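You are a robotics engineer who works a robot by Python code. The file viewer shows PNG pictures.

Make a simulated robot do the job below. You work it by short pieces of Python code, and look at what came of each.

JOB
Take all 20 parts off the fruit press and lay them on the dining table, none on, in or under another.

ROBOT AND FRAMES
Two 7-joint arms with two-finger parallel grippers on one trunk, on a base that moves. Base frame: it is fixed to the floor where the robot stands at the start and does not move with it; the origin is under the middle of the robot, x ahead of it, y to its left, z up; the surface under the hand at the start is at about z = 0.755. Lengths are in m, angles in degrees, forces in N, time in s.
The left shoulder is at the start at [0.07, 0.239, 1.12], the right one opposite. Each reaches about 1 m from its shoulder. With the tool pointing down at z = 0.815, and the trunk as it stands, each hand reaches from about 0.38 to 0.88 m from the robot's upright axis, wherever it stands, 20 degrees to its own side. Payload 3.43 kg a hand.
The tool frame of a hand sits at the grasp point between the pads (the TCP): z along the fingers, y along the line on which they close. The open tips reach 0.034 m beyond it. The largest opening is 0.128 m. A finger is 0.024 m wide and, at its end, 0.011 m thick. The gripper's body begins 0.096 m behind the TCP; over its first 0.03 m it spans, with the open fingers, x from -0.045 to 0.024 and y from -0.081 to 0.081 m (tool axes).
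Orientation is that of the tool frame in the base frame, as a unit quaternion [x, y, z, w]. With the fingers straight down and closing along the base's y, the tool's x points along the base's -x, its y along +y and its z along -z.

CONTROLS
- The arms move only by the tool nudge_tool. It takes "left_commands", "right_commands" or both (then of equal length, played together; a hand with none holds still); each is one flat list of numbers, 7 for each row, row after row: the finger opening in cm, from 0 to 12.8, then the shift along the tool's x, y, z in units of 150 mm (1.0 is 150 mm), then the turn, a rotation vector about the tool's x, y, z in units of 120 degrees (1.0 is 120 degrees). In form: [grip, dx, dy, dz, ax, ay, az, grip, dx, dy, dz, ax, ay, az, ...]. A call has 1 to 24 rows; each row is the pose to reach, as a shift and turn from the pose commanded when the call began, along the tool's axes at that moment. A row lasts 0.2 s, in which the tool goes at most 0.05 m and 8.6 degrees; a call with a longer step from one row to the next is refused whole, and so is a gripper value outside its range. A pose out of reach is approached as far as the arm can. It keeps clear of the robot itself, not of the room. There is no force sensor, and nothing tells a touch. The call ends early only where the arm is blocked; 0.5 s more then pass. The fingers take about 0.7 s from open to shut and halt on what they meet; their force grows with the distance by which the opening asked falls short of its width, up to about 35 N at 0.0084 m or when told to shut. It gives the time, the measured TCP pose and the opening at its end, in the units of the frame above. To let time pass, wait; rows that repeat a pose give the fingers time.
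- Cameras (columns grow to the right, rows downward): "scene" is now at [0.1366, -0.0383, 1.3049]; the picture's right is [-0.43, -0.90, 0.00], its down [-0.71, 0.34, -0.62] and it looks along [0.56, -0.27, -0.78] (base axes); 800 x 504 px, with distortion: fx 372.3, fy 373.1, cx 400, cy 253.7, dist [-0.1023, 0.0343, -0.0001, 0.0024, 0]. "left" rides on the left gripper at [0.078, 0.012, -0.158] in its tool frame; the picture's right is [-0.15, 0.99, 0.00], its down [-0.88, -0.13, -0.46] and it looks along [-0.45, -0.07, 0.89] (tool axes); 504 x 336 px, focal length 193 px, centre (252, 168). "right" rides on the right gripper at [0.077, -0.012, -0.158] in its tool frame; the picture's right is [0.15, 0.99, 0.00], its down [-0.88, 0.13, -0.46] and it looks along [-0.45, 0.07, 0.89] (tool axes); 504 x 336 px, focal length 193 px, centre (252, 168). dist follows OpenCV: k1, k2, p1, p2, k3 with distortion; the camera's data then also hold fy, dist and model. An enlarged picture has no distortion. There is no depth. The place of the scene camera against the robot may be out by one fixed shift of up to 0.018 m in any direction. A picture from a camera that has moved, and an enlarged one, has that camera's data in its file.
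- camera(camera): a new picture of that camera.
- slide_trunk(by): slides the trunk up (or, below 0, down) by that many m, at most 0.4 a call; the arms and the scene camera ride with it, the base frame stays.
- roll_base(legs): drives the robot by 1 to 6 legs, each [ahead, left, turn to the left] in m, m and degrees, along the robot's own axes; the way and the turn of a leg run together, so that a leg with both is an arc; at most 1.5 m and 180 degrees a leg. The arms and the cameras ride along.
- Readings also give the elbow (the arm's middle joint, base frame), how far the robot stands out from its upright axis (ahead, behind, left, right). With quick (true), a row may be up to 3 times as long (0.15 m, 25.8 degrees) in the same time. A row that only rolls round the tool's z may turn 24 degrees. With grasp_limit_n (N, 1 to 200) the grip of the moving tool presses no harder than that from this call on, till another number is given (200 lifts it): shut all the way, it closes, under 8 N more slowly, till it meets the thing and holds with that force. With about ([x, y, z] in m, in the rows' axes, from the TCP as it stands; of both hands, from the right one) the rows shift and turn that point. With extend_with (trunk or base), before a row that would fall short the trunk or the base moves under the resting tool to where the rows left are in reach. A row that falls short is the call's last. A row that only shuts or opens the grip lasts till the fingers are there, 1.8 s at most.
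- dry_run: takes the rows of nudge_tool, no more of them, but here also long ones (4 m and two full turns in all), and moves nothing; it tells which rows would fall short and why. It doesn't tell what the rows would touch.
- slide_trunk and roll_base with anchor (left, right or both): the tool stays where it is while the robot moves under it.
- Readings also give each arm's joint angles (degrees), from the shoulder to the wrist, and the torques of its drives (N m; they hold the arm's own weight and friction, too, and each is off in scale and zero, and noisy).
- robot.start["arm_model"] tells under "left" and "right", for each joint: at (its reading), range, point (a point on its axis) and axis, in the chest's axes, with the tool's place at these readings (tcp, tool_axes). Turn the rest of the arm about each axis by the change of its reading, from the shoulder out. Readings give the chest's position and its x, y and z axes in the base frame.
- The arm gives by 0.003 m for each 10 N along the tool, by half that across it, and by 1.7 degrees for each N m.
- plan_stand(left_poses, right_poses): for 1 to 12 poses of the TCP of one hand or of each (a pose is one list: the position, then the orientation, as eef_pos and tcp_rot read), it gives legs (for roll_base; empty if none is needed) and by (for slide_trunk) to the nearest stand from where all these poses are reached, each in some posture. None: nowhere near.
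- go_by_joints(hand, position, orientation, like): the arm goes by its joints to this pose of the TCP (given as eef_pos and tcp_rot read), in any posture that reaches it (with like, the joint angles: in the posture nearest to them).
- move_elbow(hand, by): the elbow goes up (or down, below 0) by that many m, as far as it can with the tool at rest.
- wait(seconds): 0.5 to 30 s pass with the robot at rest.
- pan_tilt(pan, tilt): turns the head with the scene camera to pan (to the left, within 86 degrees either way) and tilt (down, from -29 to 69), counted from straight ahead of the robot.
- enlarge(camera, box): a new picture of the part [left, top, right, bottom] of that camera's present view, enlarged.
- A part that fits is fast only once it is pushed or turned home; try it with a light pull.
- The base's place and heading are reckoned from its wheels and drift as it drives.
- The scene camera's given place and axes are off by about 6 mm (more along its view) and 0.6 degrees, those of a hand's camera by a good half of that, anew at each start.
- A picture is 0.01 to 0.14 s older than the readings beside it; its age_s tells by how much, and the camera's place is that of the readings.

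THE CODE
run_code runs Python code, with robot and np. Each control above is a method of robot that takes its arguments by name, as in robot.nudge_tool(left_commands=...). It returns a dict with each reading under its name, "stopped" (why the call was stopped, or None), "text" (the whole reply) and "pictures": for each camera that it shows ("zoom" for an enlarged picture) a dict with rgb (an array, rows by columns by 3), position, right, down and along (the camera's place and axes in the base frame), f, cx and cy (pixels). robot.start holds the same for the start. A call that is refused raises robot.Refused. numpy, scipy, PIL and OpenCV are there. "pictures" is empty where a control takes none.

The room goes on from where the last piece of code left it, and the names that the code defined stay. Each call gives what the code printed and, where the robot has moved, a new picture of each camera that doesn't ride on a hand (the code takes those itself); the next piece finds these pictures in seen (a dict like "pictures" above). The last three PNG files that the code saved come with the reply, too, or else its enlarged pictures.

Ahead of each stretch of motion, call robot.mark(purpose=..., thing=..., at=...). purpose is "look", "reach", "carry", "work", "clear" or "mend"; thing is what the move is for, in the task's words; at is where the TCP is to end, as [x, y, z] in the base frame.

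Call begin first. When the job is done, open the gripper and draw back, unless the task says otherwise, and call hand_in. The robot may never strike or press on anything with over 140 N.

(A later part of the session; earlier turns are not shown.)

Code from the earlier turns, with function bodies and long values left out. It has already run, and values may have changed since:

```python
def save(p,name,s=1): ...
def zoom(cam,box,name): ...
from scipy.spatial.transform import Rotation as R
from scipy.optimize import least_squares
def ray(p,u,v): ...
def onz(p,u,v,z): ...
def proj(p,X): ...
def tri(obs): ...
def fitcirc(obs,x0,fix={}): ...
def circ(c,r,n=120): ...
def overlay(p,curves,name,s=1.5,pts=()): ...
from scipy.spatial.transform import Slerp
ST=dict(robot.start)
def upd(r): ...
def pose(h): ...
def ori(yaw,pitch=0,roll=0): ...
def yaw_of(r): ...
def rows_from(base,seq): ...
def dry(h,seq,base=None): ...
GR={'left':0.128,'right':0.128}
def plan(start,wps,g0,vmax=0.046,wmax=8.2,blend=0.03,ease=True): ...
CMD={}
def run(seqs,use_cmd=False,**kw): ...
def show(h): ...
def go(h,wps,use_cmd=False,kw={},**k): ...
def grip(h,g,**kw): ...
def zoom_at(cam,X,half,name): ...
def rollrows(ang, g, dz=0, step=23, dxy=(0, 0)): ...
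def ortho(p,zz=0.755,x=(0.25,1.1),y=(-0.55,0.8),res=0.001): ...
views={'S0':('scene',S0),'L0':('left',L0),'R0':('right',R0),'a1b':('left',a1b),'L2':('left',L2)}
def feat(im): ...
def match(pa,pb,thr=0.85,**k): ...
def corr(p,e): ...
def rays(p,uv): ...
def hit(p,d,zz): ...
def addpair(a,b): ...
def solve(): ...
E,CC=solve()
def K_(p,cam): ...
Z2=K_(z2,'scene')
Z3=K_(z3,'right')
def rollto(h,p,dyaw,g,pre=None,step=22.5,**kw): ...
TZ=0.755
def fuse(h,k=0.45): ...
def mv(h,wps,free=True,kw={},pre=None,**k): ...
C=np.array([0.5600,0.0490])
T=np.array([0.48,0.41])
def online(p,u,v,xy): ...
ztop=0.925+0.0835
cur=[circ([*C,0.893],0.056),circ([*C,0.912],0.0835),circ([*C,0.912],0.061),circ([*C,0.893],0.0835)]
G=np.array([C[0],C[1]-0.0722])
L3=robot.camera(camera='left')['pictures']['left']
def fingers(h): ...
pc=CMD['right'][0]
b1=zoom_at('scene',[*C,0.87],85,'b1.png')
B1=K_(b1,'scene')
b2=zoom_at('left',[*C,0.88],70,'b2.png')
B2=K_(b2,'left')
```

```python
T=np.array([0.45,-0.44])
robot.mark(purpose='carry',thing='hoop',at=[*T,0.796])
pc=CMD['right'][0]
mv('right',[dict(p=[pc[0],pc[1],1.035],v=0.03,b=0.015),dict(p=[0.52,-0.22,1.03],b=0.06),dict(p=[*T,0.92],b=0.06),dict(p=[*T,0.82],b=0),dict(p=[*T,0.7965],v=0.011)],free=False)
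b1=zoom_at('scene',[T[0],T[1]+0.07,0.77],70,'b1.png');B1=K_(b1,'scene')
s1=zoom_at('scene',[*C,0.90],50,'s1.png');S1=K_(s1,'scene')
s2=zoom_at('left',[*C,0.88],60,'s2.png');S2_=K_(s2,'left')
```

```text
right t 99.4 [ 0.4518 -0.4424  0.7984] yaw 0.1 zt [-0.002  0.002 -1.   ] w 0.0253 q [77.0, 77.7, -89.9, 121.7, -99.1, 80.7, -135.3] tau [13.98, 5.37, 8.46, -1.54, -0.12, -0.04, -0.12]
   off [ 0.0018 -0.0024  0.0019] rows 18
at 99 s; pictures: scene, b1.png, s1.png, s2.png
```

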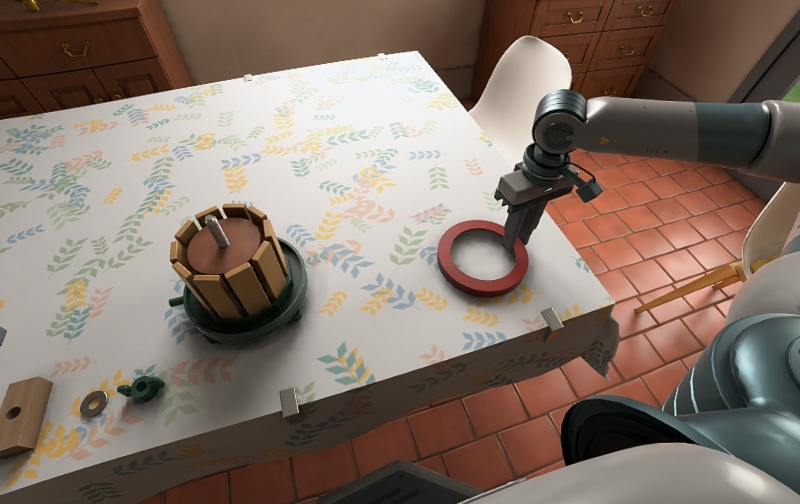

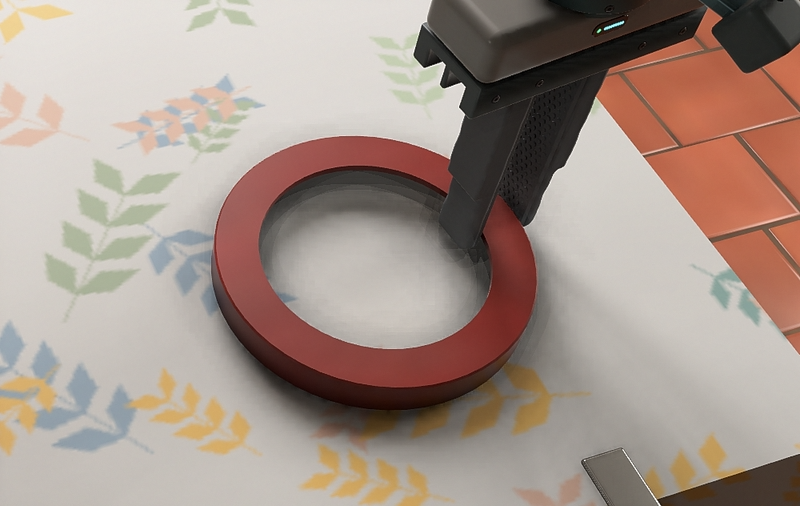

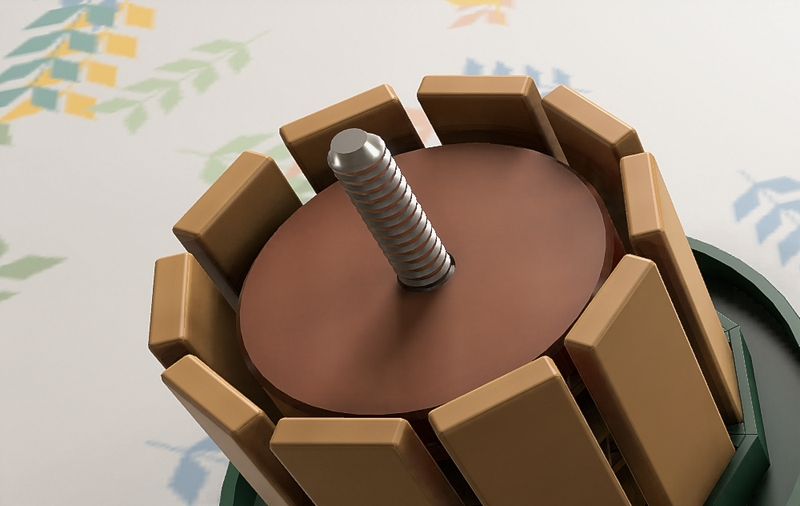

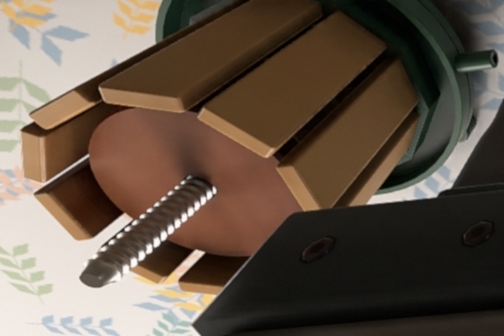

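```python
fuse('right')
robot.mark(purpose='clear',thing='hoop',at=[0.48,-0.40,0.88])
pc,rc=CMD['right']
seq=[(pc+[0,0,-0.0015],rc,0.0),(pc+[0,0,-0.0015],rc,0.042)]+plan((pc+[0,0,-0.0015],rc),[dict(p=[pc[0],pc[1],0.86],b=0.02),dict(p=[0.48,-0.38,0.93])],0.042)
run({'right':seq},True);show('right');fuse('right')
# stave tops: 4 corners each in S1
tops={'a':[(424,76),(532,76),(530,97),(417,92)],'b':[(562,85),(637,131),(622,145),(545,100)],'c':[(652,153),(664,231),(632,235),(620,158)],'d':[(655,262),(594,348),(565,338),(627,254)],
'e':[(557,374),(440,432),(428,412),(545,355)],'f':[(401,445),(270,443),(278,419),(406,419)],'g':[(240,435),(161,375),(187,355),(267,413)],'h':[(149,345),(156,258),(192,254),(183,337)],
'i':[(174,228),(247,150),(272,158),(200,235)],'j':[(279,127),(385,84),(396,97),(288,142)]}
print(tri([(S1,401,445),(S2_,97,90)]),tri([(S1,270,443),(S2_,178,95)]),tri([(S1,240,435),(S2_,200,112)]),tri([(S1,161,375),(S2_,272,146)]))
for k,v in tops.items():
    P=np.array([onz(S1,*q,0.9075) for q in v]);c=P.mean(0)[:2]-C
    t=(P[1]-P[0]+P[2]-P[3])/2
    print(k,P.mean(0),'r %.4f ang %.1f len %.4f th %.4f normal %.1f'%(np.linalg.norm(c),np.degrees(np.arctan2(c[1],c[0])),np.linalg.norm(t),np.linalg.norm(P[0]+P[1]-P[2]-P[3])/2,np.degrees(np.arctan2(t[1],t[0]))+90))
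```

```text
right t 102.1 [ 0.4819 -0.3785  0.9301] yaw 0.1 zt [-0.002  0.002 -1.   ] w 0.042 q [91.9, 69.0, -84.2, 122.3, -85.4, 95.9, -126.5] tau [16.69, -0.22, 8.21, -3.03, -0.17, 0.2, -0.03]
(array([0.4869, 0.0625, 0.907 ]), array([0.0016, 0.0016])) (array([0.5011, 0.0961, 0.9068]), array([0., 0.])) (array([0.5096, 0.1032, 0.9077]), array([0.0023, 0.0023])) (array([0.539 , 0.1221, 0.9075]), array([0.0003, 0.0003]))
a [0.6219 0.0193 0.9075] r 0.0687 ang -25.6 len 0.0369 th 0.0087 normal -26.3
b [ 0.5922 -0.0126  0.9075] r 0.0695 ang -62.4 len 0.0361 th 0.0076 normal -59.5
c [ 0.5509 -0.0201  0.9075] r 0.0697 ang -97.5 len 0.0344 th 0.0099 normal 263.7
d [ 0.5122 -0.0022  0.9075] r 0.0700 ang -133.0 len 0.0344 th 0.0099 normal 226.6
e [0.4919 0.0358 0.9075] r 0.0693 ang -169.0 len 0.0348 th 0.0087 normal 191.0
f [0.4965 0.0778 0.9075] r 0.0697 ang 155.6 len 0.0367 th 0.0086 normal 154.8
g [0.525  0.1089 0.9075] r 0.0694 ang 120.3 len 0.0368 th 0.0089 normal 121.0
h [0.5679 0.1176 0.9075] r 0.0691 ang 83.4 len 0.0340 th 0.0099 normal 82.4
i [0.6062 0.0993 0.9075] r 0.0683 ang 47.4 len 0.0345 th 0.0097 normal 46.9
j [0.6279 0.0624 0.9075] r 0.0692 ang 11.2 len 0.0348 th 0.0083 normal 10.6
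at 102 s; pictures: scene
```

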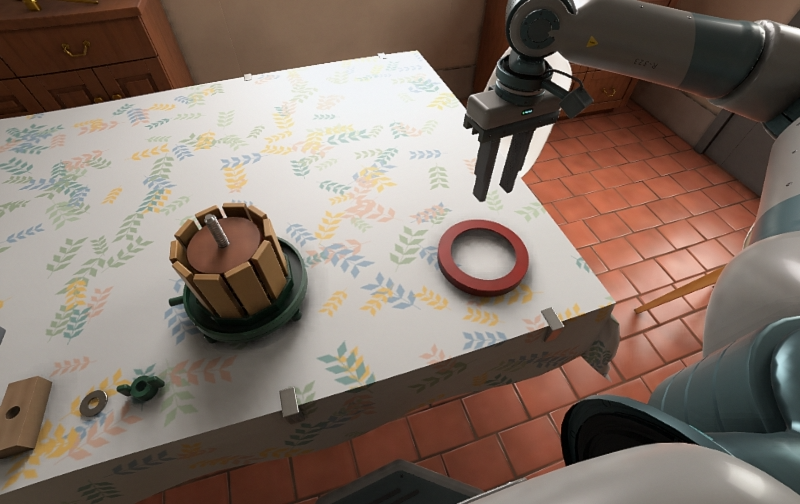

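```python
print('socket top',tri([(Z2,447,344),(Z3,205,58)]),tri([(Z2,593,277),(Z3,146,97)]))
EZ=np.array([0,0,1.]);SL=0.125;SW=0.037
def hv(a): a=np.radians(a);return np.array([np.cos(a),np.sin(a),0])
def toolR(head,tilt,camup):
    # fingers lean toward heading by tilt; camup: the camera is on the upper side
    zt=np.sin(np.radians(tilt))*hv(head)-np.cos(np.radians(tilt))*EZ
    y=hv(head+(-90 if camup else 90));return R.from_matrix(np.stack([np.cross(y,zt),y,zt],1))
def stave(a,s,phi,camup_place,T,head):
    n=hv(a);e=hv(a+90*s);top=np.array([*C,0.908])+0.0693*n
    rg=toolR(a+90*s,phi,not camup_place);f=np.radians(phi)
    corner=top-0.0075*e;corner[2]=0.897
    tip=corner+0.012*(np.cos(f)*e+np.sin(f)*EZ);pg=tip-0.034*rg.as_matrix()[:,2]
    rp=toolR(head,90-phi,camup_place);D=rp*rg.inv()
    assert np.allclose(D.apply(-EZ),hv(head),atol=1e-6)
    pp=np.array([*T,TZ+SW/2])+D.apply(pg-top)
    box=np.array([top+i*0.005*n+j*SW/2*e-k*EZ for i in(-1,1) for j in(-1,1) for k in np.linspace(0,SL,14)])
    return dict(a=a,n=n,e=e,pg=pg,rg=rg,pp=pp,rp=rp,D=D,local=rg.inv().apply(box-pg),top=top)
def mid(r0,r1,t): return Slerp([0,1],R.concatenate([r0,r1]))(t)
def sub(seq,n): return [seq[i] for i in np.unique(np.linspace(0,len(seq)-1,n).round().astype(int))]
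def viayaw(r0,r1,sgn):
    # way from r0 to r1 that turns in the given sense about the vertical
    v=(r1*r0.inv()).as_rotvec();a=np.linalg.norm(v)
    if v[2]*sgn<0: v=v/a*(a-2*np.pi)
    return [R.from_rotvec(v*t)*r0 for t in(1/3,2/3,1)]
for h,angs,T in(('left',[82.8,118.8,154.8,46.8,10.8],(0.71,0.32)),('right',[-97.2,-133.2,-169.2,-61.2,-25.2],(0.71,-0.22))):
    for a in angs:
        out=[]
        for s in(1,-1):
            for cu,phi in((True,35),(False,42)):
                S=stave(a,s,phi,cu,T,0)
                p0,r0=CMD[h];up=S['pg']+[0,0,0.1]
                vs=viayaw(r0,S['rg'],-1) if cu else [mid(r0,S['rg'],t) for t in(1/3,2/3,1)]
                seq=[(p0+(up-p0)*t,r,0.03) for t,r in zip((1/3,2/3,1),vs)]+[(S['pg'],S['rg'],0.03),(S['pg']+[0,0,0.06],S['rg'],0.03)]
                q=S['pp']+[0,0,0.12];p1=seq[-1][0]
                seq+=[(p1+(q-p1)*t,mid(S['rg'],S['rp'],t),0.03) for t in np.linspace(1/8,1,8)]+[(S['pp'],S['rp'],0.03)]
                t=dry(h,seq,CMD[h])['text']
                print(h,a,'s',s,'camup',cu,'rot %.0f'%np.degrees(S['D'].magnitude()),t[:130])
```

```text
socket top (array([0.5089, 0.0501, 0.7366]), array([0.0222, 0.0222])) (array([0.591 , 0.0169, 0.6294]), array([0.0107, 0.0107]))
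left 82.8 s 1 camup True rot 90 every row is in reach
left 82.8 s 1 camup False rot 90 every row is in reach
left 82.8 s -1 camup True rot 175 left hand would fall short: row 1, 2, 3 (row 1: joint 3, 6 at its end (1 is at the shoulder); short by 0.036 m and 46.0 degrees; a
left 82.8 s -1 camup False rot 175 left hand would fall short: row 10, 11, 12, 13, 14 (row 10: joint 3, 7 at its end (1 is at the shoulder); short by 0.01 m and 10.0
left 118.8 s 1 camup True rot 94 every row is in reach
left 118.8 s 1 camup False rot 94 every row is in reach
left 118.8 s -1 camup True rot 160 left hand would fall short: row 1, 2, 3 (row 1: joint 3, 6 at its end (1 is at the shoulder); short by 0.006 m and 6.0 degrees; an
left 118.8 s -1 camup False rot 160 every row is in reach
left 154.8 s 1 camup True rot 107 every row is in reach
left 154.8 s 1 camup False rot 107 every row is in reach
left 154.8 s -1 camup True rot 135 left hand would fall short: row 3, 4, 5, 6, 7 (row 3: joint 6, 7 at its end (1 is at the shoulder); short by 0.028 m and 26.0 degr
left 154.8 s -1 camup False rot 135 every row is in reach
left 46.8 s 1 camup True rot 98 every row is in reach
left 46.8 s 1 camup False rot 98 every row is in reach
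left 46.8 s -1 camup True rot 150 every row is in reach
left 46.8 s -1 camup False rot 150 left hand would fall short: row 3, 4, 5, 6, 7, 8 (row 3: joint 3, 7 at its end (1 is at the shoulder); short by 0.039 m and 21.0 d
left 10.8 s 1 camup True rot 114 left hand would fall short: row 3, 4, 5, 6, 7 (row 3: joint 6, 7 at its end (1 is at the shoulder); short by 0.044 m and 31.0 degr
left 10.8 s 1 camup False rot 114 every row is in reach
left 10.8 s -1 camup True rot 126 every row is in reach
left 10.8 s -1 camup False rot 126 every row is in reach
right -97.2 s 1 camup True rot 175 right hand would fall short: row 14 (row 14: joint 5 at its end (1 is at the shoulder); short by 0.032 m and 1.0 degrees; another 
right -97.2 s 1 camup False rot 175 right hand would fall short: row 2, 3, 4, 5, 6, 7 (row 2: joint 7 at its end (1 is at the shoulder); short by 0.046 m and 21.0 deg
right -97.2 s -1 camup True rot 90 right hand would fall short: row 14 (row 14: joint 5 at its end (1 is at the shoulder); short by 0.038 m and 0.0 degrees; another 
right -97.2 s -1 camup False rot 90 every row is in reach
right -133.2 s 1 camup True rot 150 right hand would fall short: row 14 (row 14: joint 5 at its end (1 is at the shoulder); short by 0.032 m and 1.0 degrees; another 
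right -133.2 s 1 camup False rot 150 right hand would fall short: row 3, 4, 5, 6, 7, 8 (row 3: joint 6, 7 at its end (1 is at the shoulder); short by 0.119 m and 41.0 
right -133.2 s -1 camup True rot 98 right hand would fall short: row 14 (row 14: joint 5 at its end (1 is at the shoulder); short by 0.033 m and 1.0 degrees; another 
right -133.2 s -1 camup False rot 98 every row is in reach
right -169.2 s 1 camup True rot 126 right hand would fall short: row 14 (row 14: joint 5 at its end (1 is at the shoulder); short by 0.032 m and 1.0 degrees; another 
right -169.2 s 1 camup False rot 126 right hand would fall short: row 3, 4, 5, 6 (row 3: joint 6, 7 at its end (1 is at the shoulder); short by 0.057 m and 13.0 degree
right -169.2 s -1 camup True rot 114 right hand would fall short: row 14 (row 14: joint 5 at its end (1 is at the shoulder); short by 0.032 m and 1.0 degrees; another 
right -169.2 s -1 camup False rot 114 every row is in reach
right -61.2 s 1 camup True rot 160 right hand would fall short: row 3, 4, 5, 6, 7, 8, 9, 10, 11, 12, 13, 14 (row 3: joint 3, 5 at its end (1 is at the shoulder); sho
right -61.2 s 1 camup False rot 160 every row is in reach
right -61.2 s -1 camup True rot 94 right hand would fall short: row 14 (row 14: joint 5 at its end (1 is at the shoulder); short by 0.031 m and 1.0 degrees; another 
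right -61.2 s -1 camup False rot 94 right hand would fall short: row 3, 4, 5 (row 3: joint 3, 6, 7 at its end (1 is at the shoulder); short by 0.015 m and 2.0 degrees
right -25.2 s 1 camup True rot 135 right hand would fall short: row 14 (row 14: joint 5 at its end (1 is at the shoulder); short by 0.032 m and 1.0 degrees; another 
right -25.2 s 1 camup False rot 135 every row is in reach
right -25.2 s -1 camup True rot 107 right hand would fall short: row 14 (row 14: joint 5 at its end (1 is at the shoulder); short by 0.037 m and 0.0 degrees; another 
right -25.2 s -1 camup False rot 107 right hand would fall short: row 3, 4, 5, 6 (row 3: joint 6, 7 at its end (1 is at the shoulder); short by 0.083 m and 14.0 degree
at 102 s; pictures: scene
```

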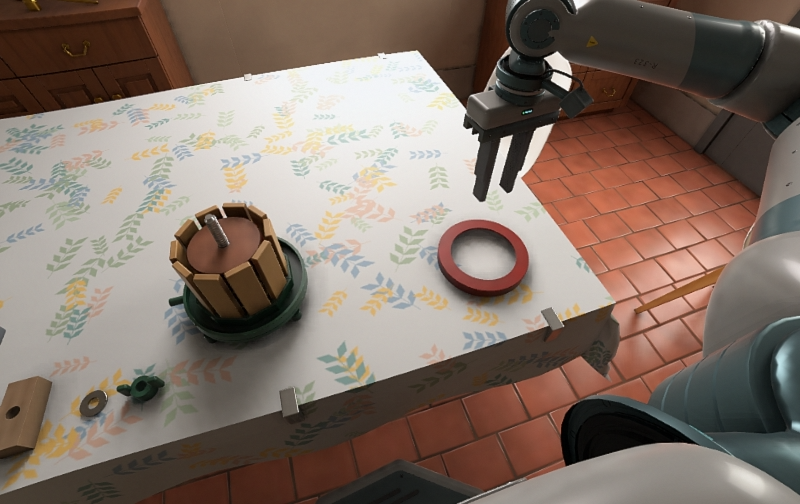

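```python
def onplane(p,u,v,n,d0):
    o,d=ray(p,u,v);t=(d0-np.dot(o-np.array([*C,0]),n))/np.dot(d,n);return o+t*d
print('socket',onplane(Z2,512,293,hv(-169.2),0.0743),onplane(Z2,370,332,hv(154.8),0.0743),onplane(Z2,618,198,hv(-133.2),0.0743))
def boxpts(x,y,zr,n=(3,5,4)): return np.array([[a,b,c] for a in np.linspace(*x,n[0]) for b in np.linspace(*y,n[1]) for c in np.linspace(*zr,n[2])])
BODY=np.vstack([boxpts((-0.045,0.028),(-0.085,0.085),(-0.17,-0.096),(4,9,4)),boxpts((0.055,0.105),(-0.035,0.035),(-0.2,-0.135)),boxpts((-0.05,0.05),(-0.05,0.05),(-0.3,-0.17))])
def fingpts(g): return np.vstack([boxpts((-0.012,0.012),(s*g/2,s*(g/2+0.011)),(0.01,0.034),(3,2,3)) for s in(1,-1)]+[boxpts((-0.014,0.014),(s*g/2,s*(g/2+0.02)),(-0.096,0.008),(3,2,8)) for s in(1,-1)])
def dcyl(P,c,r,ztop):
    a=np.linalg.norm(P[:,:2]-c,axis=1)-r;b=P[:,2]-ztop
    return np.where((a>0)&(b>0),np.hypot(a,b),np.maximum(a,b)).min()
OBS=[(C,0.078,0.908),(C,0.106,0.803),(C,0.009,0.955),(np.array([0.452,-0.37]),0.085,0.775),(np.array([0.449,0.24]),0.03,0.787),(np.array([0.48,0.41]),0.054,0.785),(np.array([0.575,0.165]),0.022,0.79)]
def clear(seq,local=None):
    out=[]
    for p,r,g in seq:
        def f(Lp): P=p+r.apply(Lp);return min([dcyl(P,*o) for o in OBS]+[P[:,2].min()-TZ])
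        out.append([f(BODY),f(fingpts(max(g,0.01)))]+([f(local)] if local is not None else []))
    return (np.array(out)*1000).round().astype(int).T
def carry_wps(S):
    pg,rg,pp,rp,n=S['pg'],S['rg'],S['pp'],S['rp'],S['n']
    w1=pg+[0,0,0.05];w2=pg+0.055*n+[0,0,0.085]
    w4=pp+[0,0,0.05];w3=(w2+w4)/2;w3[2]=w2[2]-0.01
    d=w3[:2]-C;rr=np.linalg.norm(d)
    if rr<0.2: w3[:2]=C+d/rr*0.2
    return [dict(p=w1,v=0.016,b=0.015),dict(p=w2,r=mid(rg,rp,0.1),b=0.03),dict(p=w3,r=mid(rg,rp,0.62),b=0.06),dict(p=w4,r=rp,b=0.01),dict(p=pp+[0,0,0.015],v=0.03,b=0),dict(p=pp,v=0.009)]
JOBS=[('left',82.8,1,42,0.47),('left',118.8,1,42,0.42),('left',154.8,1,42,0.37),('left',46.8,1,42,0.32),('left',10.8,-1,42,0.27),('left',-25.2,-1,42,0.22),
('right',-97.2,-1,42,-0.28),('right',-133.2,-1,42,-0.23),('right',-169.2,-1,42,-0.18),('right',-61.2,-1,37,-0.13)]
np.set_printoptions(linewidth=200)
for h,a,s,phi,y in JOBS:
    S=stave(a,s,phi,False,(0.71,y),0);seq=plan((S['pg'],S['rg']),carry_wps(S),0)
    print(h,a,len(seq));print(clear(seq,S['local']))
    p0,r0=CMD[h];up=S['pg']+[0,0,0.06]
    print(dry(h,[(p0+(up-p0)*t,mid(r0,S['rg'],t),0.03) for t in(1/3,2/3,1)]+[(S['pg'],S['rg'],0.03)]+sub(seq,14),CMD[h])['text'][:200])
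```

```text
socket [0.4869 0.0355 0.8021] [0.4932 0.0815 0.8001] [ 0.5098 -0.0058  0.8012]
left 82.8 19
[[ 82  96 111 132 155 168 178 188 199 204 202 199 201 159 107  61  35  27  22]
 [ -3  13  28  49  75  92 111 132 154 176 196 172 140 109  78  47  21  13   8]
 [-12 -11 -11   4  44  71  94 110 116 122 123 110  92  75  60  39  13   4   0]]
every row is in reach
left 118.8 19
[[ 82  97 111 132 159 174 184 191 197 200 197 182 171 160 107  61  36  27  22]
 [ -3  13  29  50  75  85  97 110 125 142 160 174 142 110  79  48  22  13   8]
 [-12 -11 -11   3  36  53  74  93 116 121 124 111  93  76  60  39  13   4   0]]
every row is in reach
left 154.8 20
[[ 83  97 111 133 159 173 182 186 188 188 184 178 161 137 129 105  62  36  27  22]
 [ -3  13  29  50  73  77  78  83  87  95 104 118 138 138 108  78  48  22  13   8]
 [-12 -11 -11   2  23  22  30  44  64  85 103 121 112  94  77  61  40  13   4   0]]
every row is in reach
left 46.8 19
[[ 82  97 111 133 151 154 154 153 151 147 143 138 110  94  99  63  38  29  25]
 [ -3  13  29  50  75  83  91 100 107 115 122 131 141 113  80  48  22  13   8]
 [-12 -11 -11   7  47  63  80  96 111 119 124 115  97  79  61  40  13   4   0]]
every row is in reach
left 10.8 23
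[[ 82  96 110 128 149 158 161 165 171 176 177 171 161 145 124 105  76  65  56  58  51  45  41]
 [ -3  12  28  46  68  78  84  87  90  96 103 110 118 126 126 122 118  96  72  46  21  13   8]
 [-12 -11 -11   1  38  56  68  79  88  95 101 107 115 123 119 105  89  74  59  38  13   4   0]]
every row is in reach
left -25.2 20
[[ 82  97 111 132 156 163 168 174 182 179 164 142 106  78  42  17   9   8   8   8]
 [ -3  13  29  49  73  79  83  85  92 102 111 120 115 100  83  72  48  22  13   8]
 [-12 -11 -11   7  42  54  65  78  90  99 107 116 112  95  77  61  40  13   4   0]]
every row is in reach
right -97.2 19
[[ 82  96 110 130 154 167 175 180 183 184 182 168 148 143 114  69  45  36  32]
 [ -3  12  27  47  72  84  95 108 120 132 145 164 145 110  77  45  21  12   8]
 [-12 -11 -11   0  36  56  76  98 114 119 123 113  94  76  59  37  13   4   0]]
every row is in reach
right -133.2 19
[[ 82  97 111 132 159 172 180 182 183 179 172 161 129 106 106  81  60  53  50]
 [ -3  13  29  50  74  79  83  89  94 101 110 125 138 113  80  48  22  13   8]
 [-12 -11 -11   3  29  37  48  64  82  99 112 116  97  79  61  40  13   4   0]]
every row is in reach
right -169.2 21
[[ 82  96 111 132 157 171 181 187 190 191 190 183 168 144 108  76  64  66  65  57  52]
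 [ -3  13  29  49  73  76  75  78  82  87  96 104 112 115 119 104  76  47  22  13   8]
 [-12 -11 -11   0  19  13  15  26  46  68  89 103 114 109  93  76  60  39  13   4   0]]
every row is in reach
right -61.2 19
[[ 88 102 114 131 154 158 160 157 154 146 136 117  90  46  21  16  16  16  16]
 [ -3  12  28  48  74  82  91  97 103 108 113 110 103  92  77  45  20  11   7]
 [-12 -11 -11   3  44  59  75  91 105 114 120 115  98  78  60  38  13   4   0]]
every row is in reach
at 102 s; pictures: scene
```

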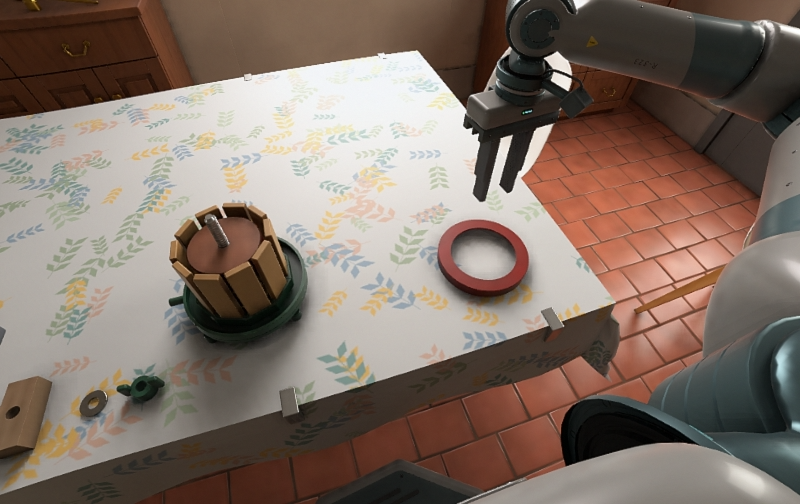

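```python
def carry_wps(S,x=0):
    pg,rg,pp,rp,n=S['pg'],S['rg'],S['pp'],S['rp'],S['n']
    w1=pg+[0,0,0.05];w2=pg+(0.055+x)*n+[0,0,0.09+x]
    w4=pp+[0,0,0.05];w3=(w2+w4)/2;w3[2]=w2[2]-0.01
    d=w3[:2]-C;rr=np.linalg.norm(d)
    if rr<0.21: w3[:2]=C+d/rr*0.21
    return [dict(p=w1,v=0.016,b=0.015),dict(p=w2,r=mid(rg,rp,0.1),b=0.03),dict(p=w3,r=mid(rg,rp,0.62),b=0.06),dict(p=w4,r=rp,b=0.01),dict(p=pp+[0,0,0.015],v=0.03,b=0),dict(p=pp,v=0.009)]
JOBS=[('left',82.8,1,42,0.49),('left',118.8,1,42,0.44),('left',154.8,1,42,0.39),('left',46.8,1,42,0.34),('left',10.8,-1,42,0.29),('left',-25.2,-1,42,0.24),
('right',-97.2,-1,42,-0.30),('right',-133.2,-1,42,-0.25),('right',-169.2,-1,42,-0.20),('right',-61.2,-1,37,-0.15)]
def job(i):
    h,a,s,phi,y=JOBS[i];return h,stave(a,s,phi,False,(0.71,y),0)
def topcurve(S):
    return np.array([S['top']+i*0.005*S['n']+j*SW/2*S['e'] for i,j in[(1,1),(1,-1),(-1,-1),(-1,1),(1,1)]])
def look(h,S,name='o1.png'):
    b=K_(zoom_at(h,S['top']+[0,0,0.005],36,'b2.png'),h);overlay(b,[topcurve(S)]+fingers(h),name,1.6);return b
h,S=job(0)
robot.mark(purpose='reach',thing='stave',at=S['pg'].tolist())
p0,r0=CMD[h]
wps=[dict(p=S['pg']+0.06*S['n']+[0,0,0.075],r=mid(r0,S['rg'],0.85),g=0.03,b=0.04),dict(p=S['pg']+[0,0,0.06],r=S['rg'],b=0.02),dict(p=S['pg']+[0,0,0.02],v=0.025)]
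print(clear(plan(CMD[h],wps,GR[h])))
mv(h,wps)
B2=look(h,S)
b1=zoom_at('scene',S['top'],36,'b1.png');B1=K_(b1,'scene');overlay(B1,[topcurve(S)]+fingers(h),'o2.png',1.2)
```

```text
[[194 175 162 150 146 140 125 104  93]
 [145 143 115  88  70  58  38  21   9]]
left t 105.3 [0.5913 0.1138 0.9504] yaw -7.1 zt [-0.664  0.081 -0.743] w 0.0296 q [100.0, 13.9, -109.8, 63.1, 133.5, -111.8, 41.4] tau [29.13, -0.64, 5.87, -2.39, 0.73, -0.51, 0.13]
   off [ 0.0014 -0.0013  0.0001] rows 9
at 105 s; pictures: scene, o1.png, b1.png, o2.png
```

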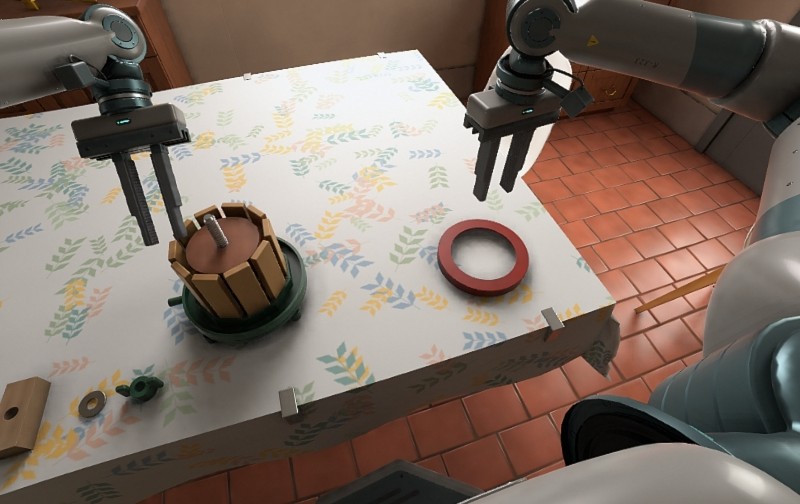

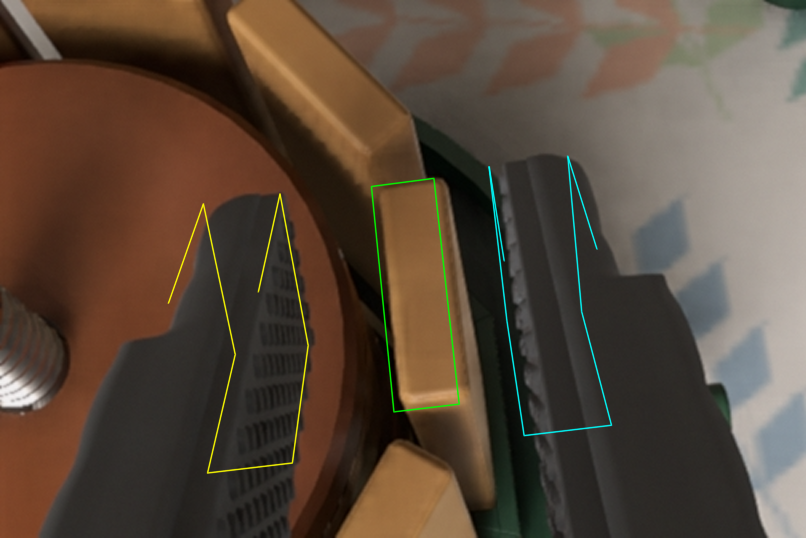

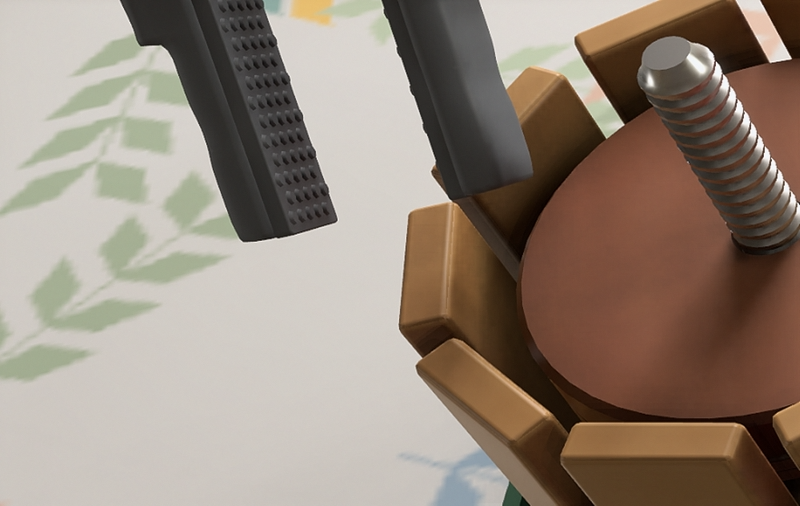

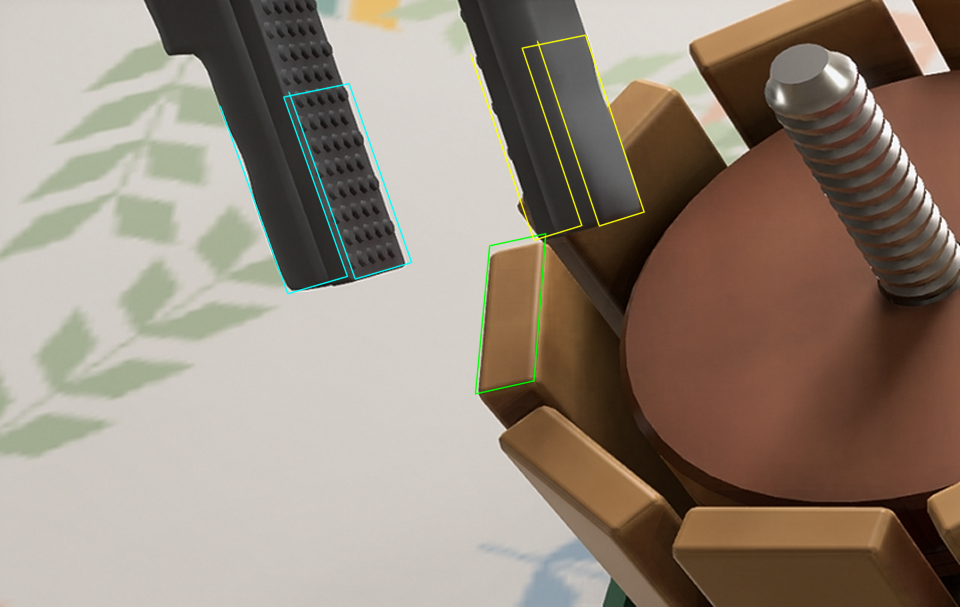

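```python
mv(h,[dict(p=S['pg'],r=S['rg'],v=0.012)],free=False)
grip(h,0.0)
b3=zoom_at('scene',S['top'],36,'b3.png')
robot.mark(purpose='carry',thing='stave',at=S['pp'].tolist())
mv(h,[dict(p=S['pg']+[0,0,0.035],v=0.01)])
b1=zoom_at('scene',[*C,0.87],80,'b1.png');B1=K_(b1,'scene')
b2=zoom_at(h,S['top']+[0,0,-0.02],60,'b2.png');B2=K_(b2,h)
```

```text
left t 106.3 [0.5906 0.1152 0.9304] yaw -7.1 zt [-0.664  0.081 -0.743] w 0.0296 q [98.5, 14.1, -109.9, 63.3, 132.3, -110.6, 41.1] tau [28.06, -0.92, 5.91, -2.4, 0.65, -0.48, 0.1]
   off [0.0007 0.0001 0.0001] rows 3
left t 106.9 [0.5894 0.1144 0.9308] yaw -7.1 zt [-0.664  0.082 -0.743] w 0.0097 q [98.5, 14.2, -109.9, 63.4, 132.3, -110.6, 41.2] tau [29.33, -0.85, 5.93, -2.2, 0.79, -0.53, 0.13]
left t 108.4 [0.5881 0.115  0.9652] yaw -7.1 zt [-0.664  0.082 -0.743] w 0.0097 q [101.3, 14.2, -109.6, 63.6, 134.4, -112.6, 41.9] tau [28.98, -1.61, 5.65, -2.84, 0.84, -0.56, 0.06]
   off [-0.0018 -0.0001 -0.0001] rows 5
at 108 s; pictures: scene, b3.png, b1.png, b2.png
```

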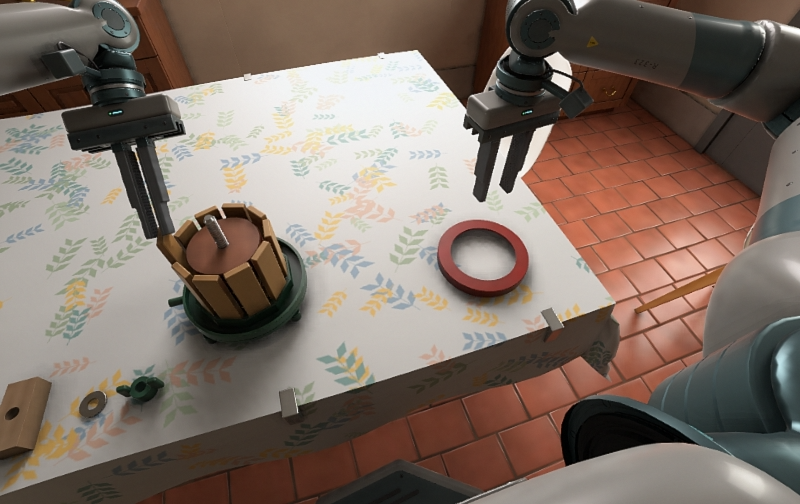

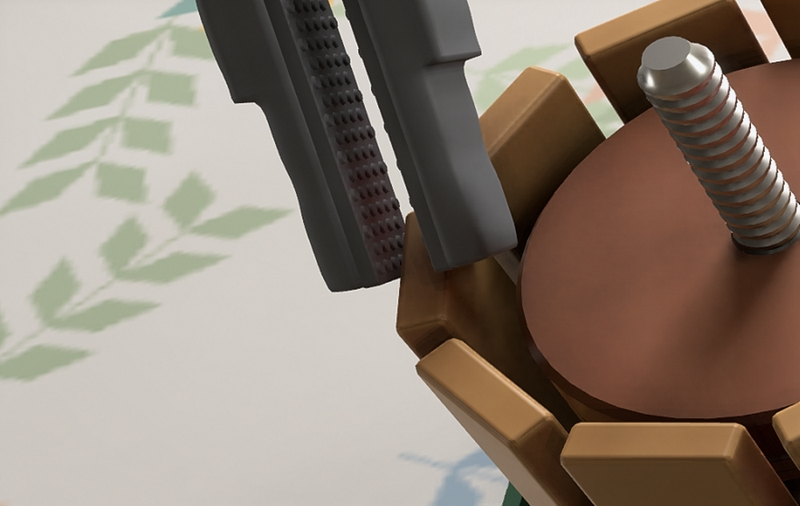

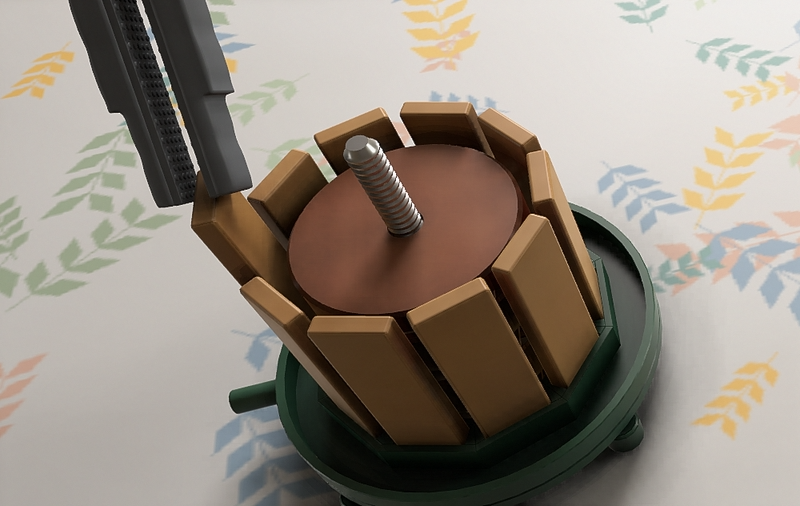

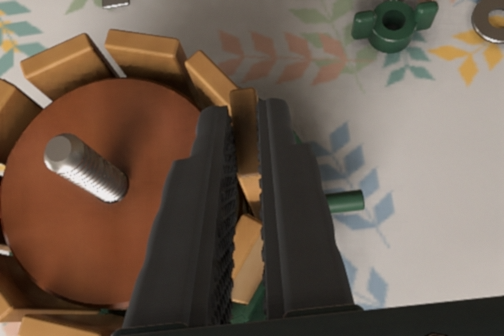

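```python
w=carry_wps(S)
mv(h,w[:-1])
robot.mark(purpose='look',thing='stave',at=CMD[h][0].tolist())
upd(robot.pan_tilt(pan=0,tilt=50))
S3=robot.camera(camera='scene')['pictures']['scene']
views['S3']=('scene2',S3)
def recal(p,ref):
    m=match(ref,corr(p,E['scene']));da=rays(ref,[x[0] for x in m]);db=rays(p,[x[1] for x in m])
    X=hit(ref,da,0.755)
    def res(e): return np.concatenate([((hit(corr(p,e),db,0.755)-X)[:,:2]/0.0007).ravel(),(e-E['scene'])/np.array([.006]*3+[.005]*3)])
    s=least_squares(res,E['scene'],loss='soft_l1',x_scale=0.001);print(len(m),np.sqrt(np.mean(s.fun**2)),s.x[:3],np.degrees(s.x[3:]));return s.x
E['scene_old']=E['scene'].copy()
E['scene']=recal(S3,CC['S0'])
def stavecurves(h,S,L=SL):
    p,r=pose(h);o=[]
    for i in(-1,1):
        P=np.array([S['top']+i*0.005*S['n']+j*SW/2*S['e']-k*EZ for j,k in[(1,0),(1,L),(-1,L),(-1,0),(1,0)]])
        o.append(p+r.apply(S['rg'].inv().apply(P-S['pg'])))
    return o
X=np.array([0.77,JOBS[0][4],0.78])
b1=K_(zoom_at('scene',X,40,'b1.png'),'scene');overlay(b1,stavecurves(h,S,0.12),'o1.png',1.2)
b2=K_(zoom_at(h,X,60,'b2.png'),h);overlay(b2,stavecurves(h,S,0.12),'o2.png',1.6)
```

```text
left t 112.6 [0.6875 0.4918 0.81  ] yaw -0.3 zt [ 0.743 -0.003 -0.669] w 0.0097 q [91.1, 71.2, -115.7, 103.8, 34.7, -33.1, 68.2] tau [17.31, -2.25, 7.82, -0.19, -0.1, 0.32, 0.08]
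   off [-0.0002  0.0018  0.0002] rows 16
184 0.21784973192110152 [ 0.0072 -0.0104 -0.0081] [-0.7177  0.026  -0.6119]
at 114 s; pictures: scene, o1.png, b2.png, o2.png
```

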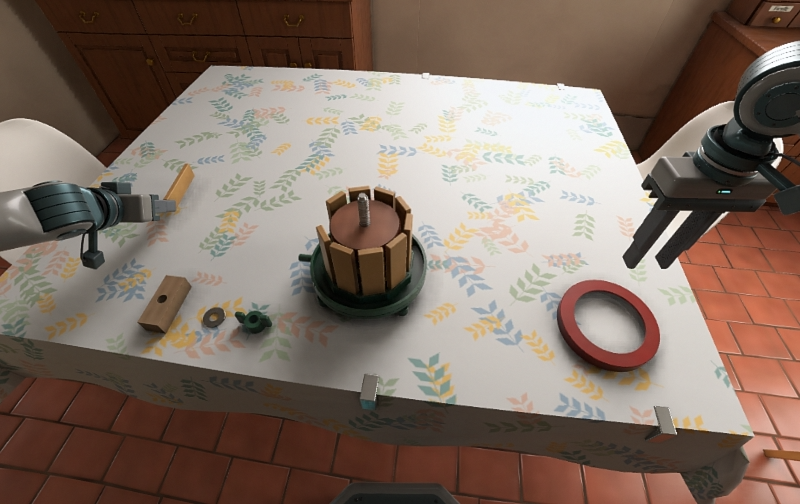

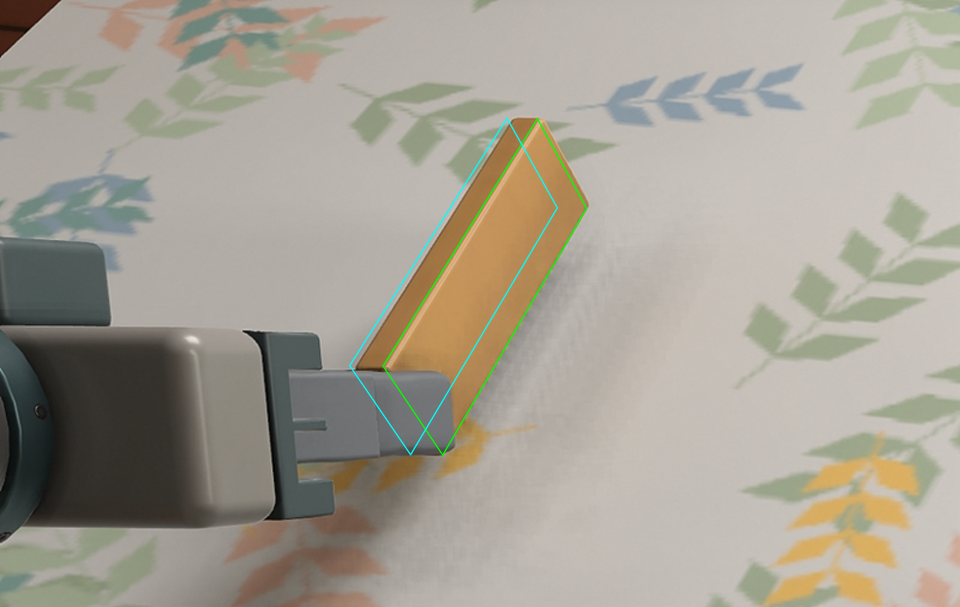

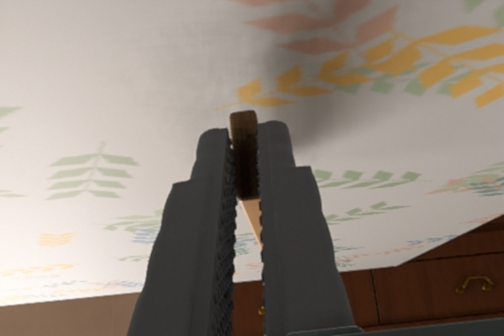

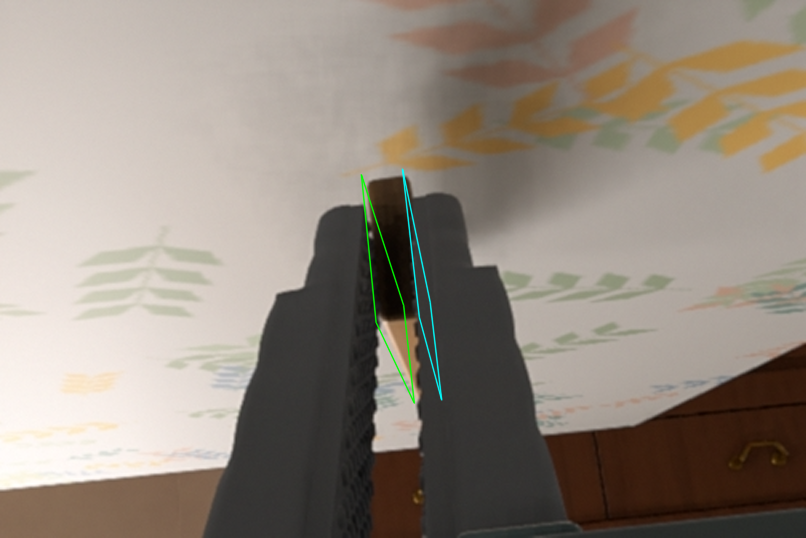

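```python
SL=0.12;SW=0.0362
def reach_wps(h,S0,S,hover=0.02):
    p0,r0=CMD[h];zt=r0.as_matrix()[:,2]
    w1=p0-0.03*zt;w2=w1+[-0.01,0,0.07]
    w4=S['pg']+[0,0,0.06];w3=(w2+w4)/2;w3[2]=w4[2]+0.005
    return [dict(p=w1,v=0.025,b=0.015),dict(p=w2,r=mid(r0,S['rg'],0.12),b=0.04),dict(p=w3,r=mid(r0,S['rg'],0.6),b=0.06),dict(p=w4,r=S['rg'],b=0.02),dict(p=S['pg']+[0,0,hover],v=0.025,b=0)]
robot.mark(purpose='carry',thing='stave',at=S['pp'].tolist())
mv(h,[dict(p=S['pp']+[0,0,-0.0004],r=S['rp'],v=0.008)])
b3=zoom_at('scene',X,40,'b3.png')
robot.mark(purpose='clear',thing='stave',at=(S['pp']+[-0.02,0,0.02]).tolist())
grip(h,0.03)
b1=zoom_at('scene',X,40,'b1.png')
h,S1_=job(1)
wps=reach_wps(h,S,S1_);print(clear(plan(CMD[h],wps,GR[h])))
```

```text
left t 114.9 [0.6877 0.4902 0.7951] yaw -0.1 zt [ 0.746 -0.001 -0.666] w 0.0097 q [88.2, 70.4, -114.7, 102.9, 31.6, -32.5, 70.9] tau [16.5, -0.67, 7.4, -0.09, -0.07, 0.35, 0.12]
   off [-0.      0.0002  0.0007] rows 3
left t 115.5 [0.6875 0.4902 0.7948] yaw 0.0 zt [ 0.745  0.002 -0.667] w 0.0297 q [88.2, 70.4, -114.7, 102.9, 31.7, -32.5, 70.8] tau [17.16, -0.25, 7.2, -0.3, -0.08, 0.34, 0.08]
[[ 30  59 121 169 207 227 220 217 214 207 187 167 149 126 104  93]
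 [ 16  39  79 106 124 143 153 167 158 126  93  65  49  38  21   9]]
at 116 s; pictures: scene, b3.png, b1.png
```

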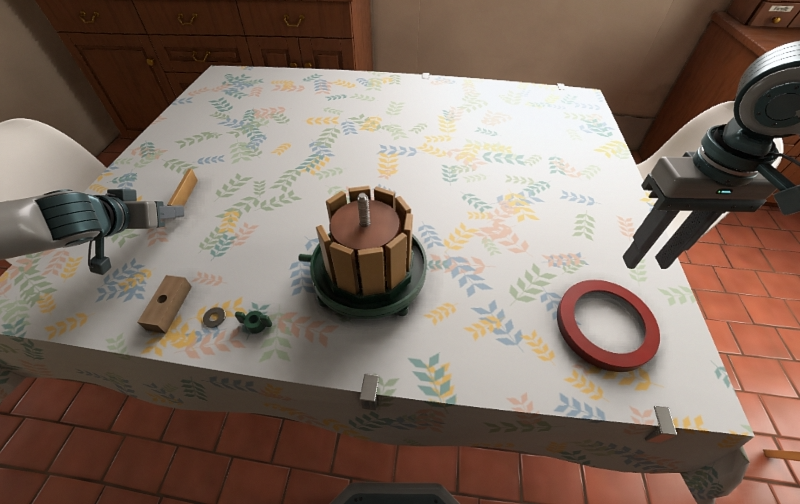

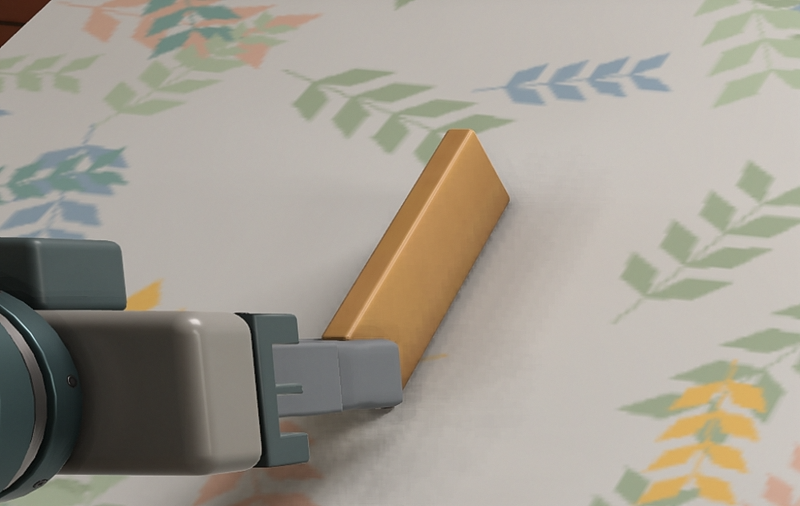

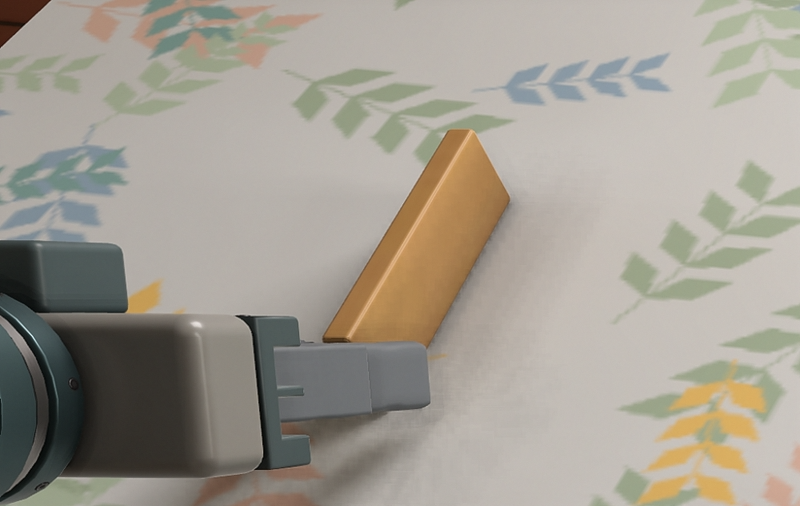

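```python
def take_and_lay(h,S,x=0):
    mv(h,[dict(p=S['pg'],r=S['rg'],v=0.012)],free=False)
    grip(h,0.0)
    assert 0.007<ST[h+'_width']<0.012
    robot.mark(purpose='carry',thing='stave',at=S['pp'].tolist())
    w=carry_wps(S,x)
    mv(h,w[:-1])
    assert 0.007<ST[h+'_width']<0.012
    X=S['pp']+[0.08,0,-0.015]
    b1=K_(zoom_at('scene',X,40,'b1.png'),'scene');overlay(b1,stavecurves(h,S,0.12),'o2.png',1.0)
def lay(h,S):
    mv(h,[dict(p=S['pp']+[0,0,-0.0003],r=S['rp'],v=0.008)])
    robot.mark(purpose='clear',thing='stave',at=(S['pp']+[-0.02,0,0.02]).tolist())
    grip(h,0.03)
def reach(i,Sprev):
    h,S=job(i);robot.mark(purpose='reach',thing='stave',at=S['pg'].tolist())
    wps=reach_wps(h,Sprev,S);seq=plan(CMD[h],wps,GR[h]);c=clear(seq)
    print(c.min(1),c[1]);assert c[0].min()>10 and c[1][:-1].min()>8
    t=dry(h,sub(seq,12)+[(S['pg'],S['rg'],0.03)]+sub(plan((S['pg'],S['rg']),carry_wps(S),0),11),CMD[h])['text'];print(t);assert 'every row' in t
    mv(h,wps);look(h,S);return h,S
h,S=reach(1,S)
```

```text
[30  9] [ 16  39  79 106 124 143 153 167 158 126  93  65  49  38  21   9]
every row is in reach
left t 119.9 [0.5482 0.1183 0.9508] yaw 28.8 zt [-0.586 -0.324 -0.743] w 0.0297 q [102.1, 30.8, -109.0, 84.5, 142.8, -88.0, 74.6] tau [26.46, -1.95, 7.38, -2.02, 0.93, -0.22, 0.05]
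   off [ 0.0029 -0.0017  0.0005] rows 16
at 120 s; pictures: scene, b2.png, o1.png
```

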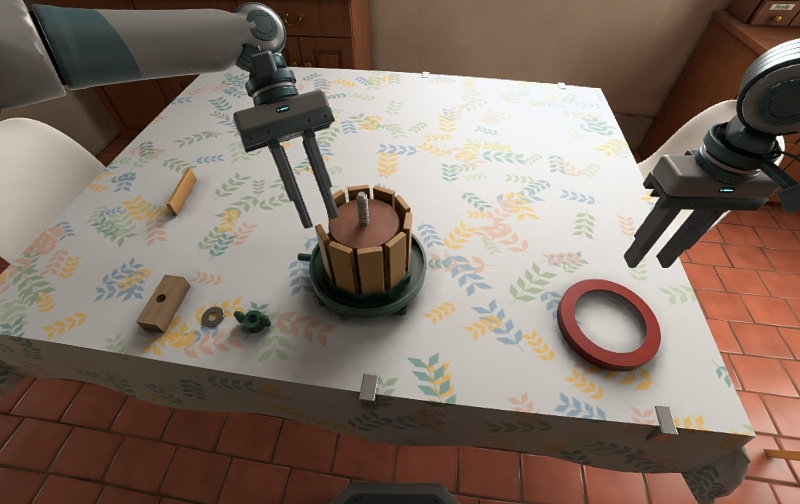

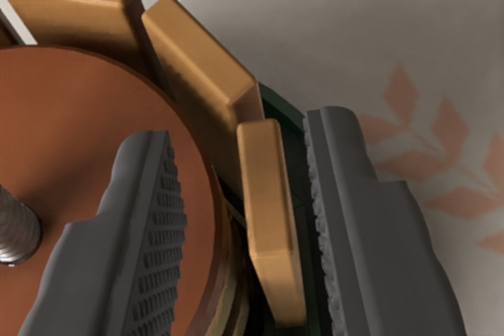

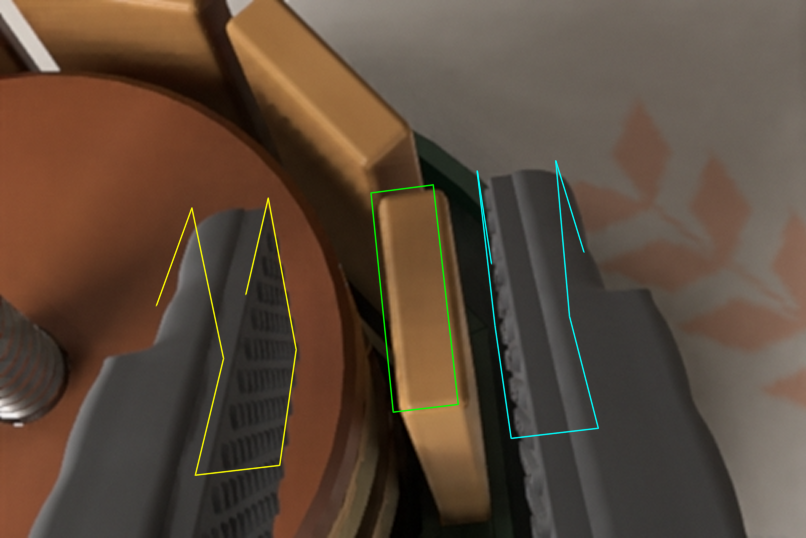

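```python
fuse(h,0.6)
fuse.__defaults__=(0.7,)
take_and_lay(h,S)
```

```text
left t 121.0 [0.546  0.1207 0.9312] yaw 28.8 zt [-0.586 -0.324 -0.743] w 0.0297 q [100.5, 31.1, -109.2, 84.9, 141.6, -86.8, 74.0] tau [25.24, -1.95, 7.21, -1.87, 0.89, -0.09, 0.08]
   off [0.0007 0.0007 0.0009] rows 3
left t 121.6 [0.5461 0.1209 0.931 ] yaw 28.9 zt [-0.586 -0.323 -0.743] w 0.0098 q [100.5, 31.1, -109.3, 84.9, 141.6, -86.9, 74.0] tau [26.5, -2.82, 7.25, -1.6, 1.03, -0.2, 0.13]
left t 126.4 [0.6868 0.4399 0.8085] yaw 0.3 zt [ 0.74   0.002 -0.672] w 0.0098 q [91.5, 67.3, -116.6, 108.2, 29.9, -39.5, 76.8] tau [17.15, -2.07, 8.12, -0.5, -0.36, 0.18, 0.13]
   off [-0.0009 -0.0001 -0.0009] rows 18
at 126 s; pictures: scene, b1.png, o2.png
```

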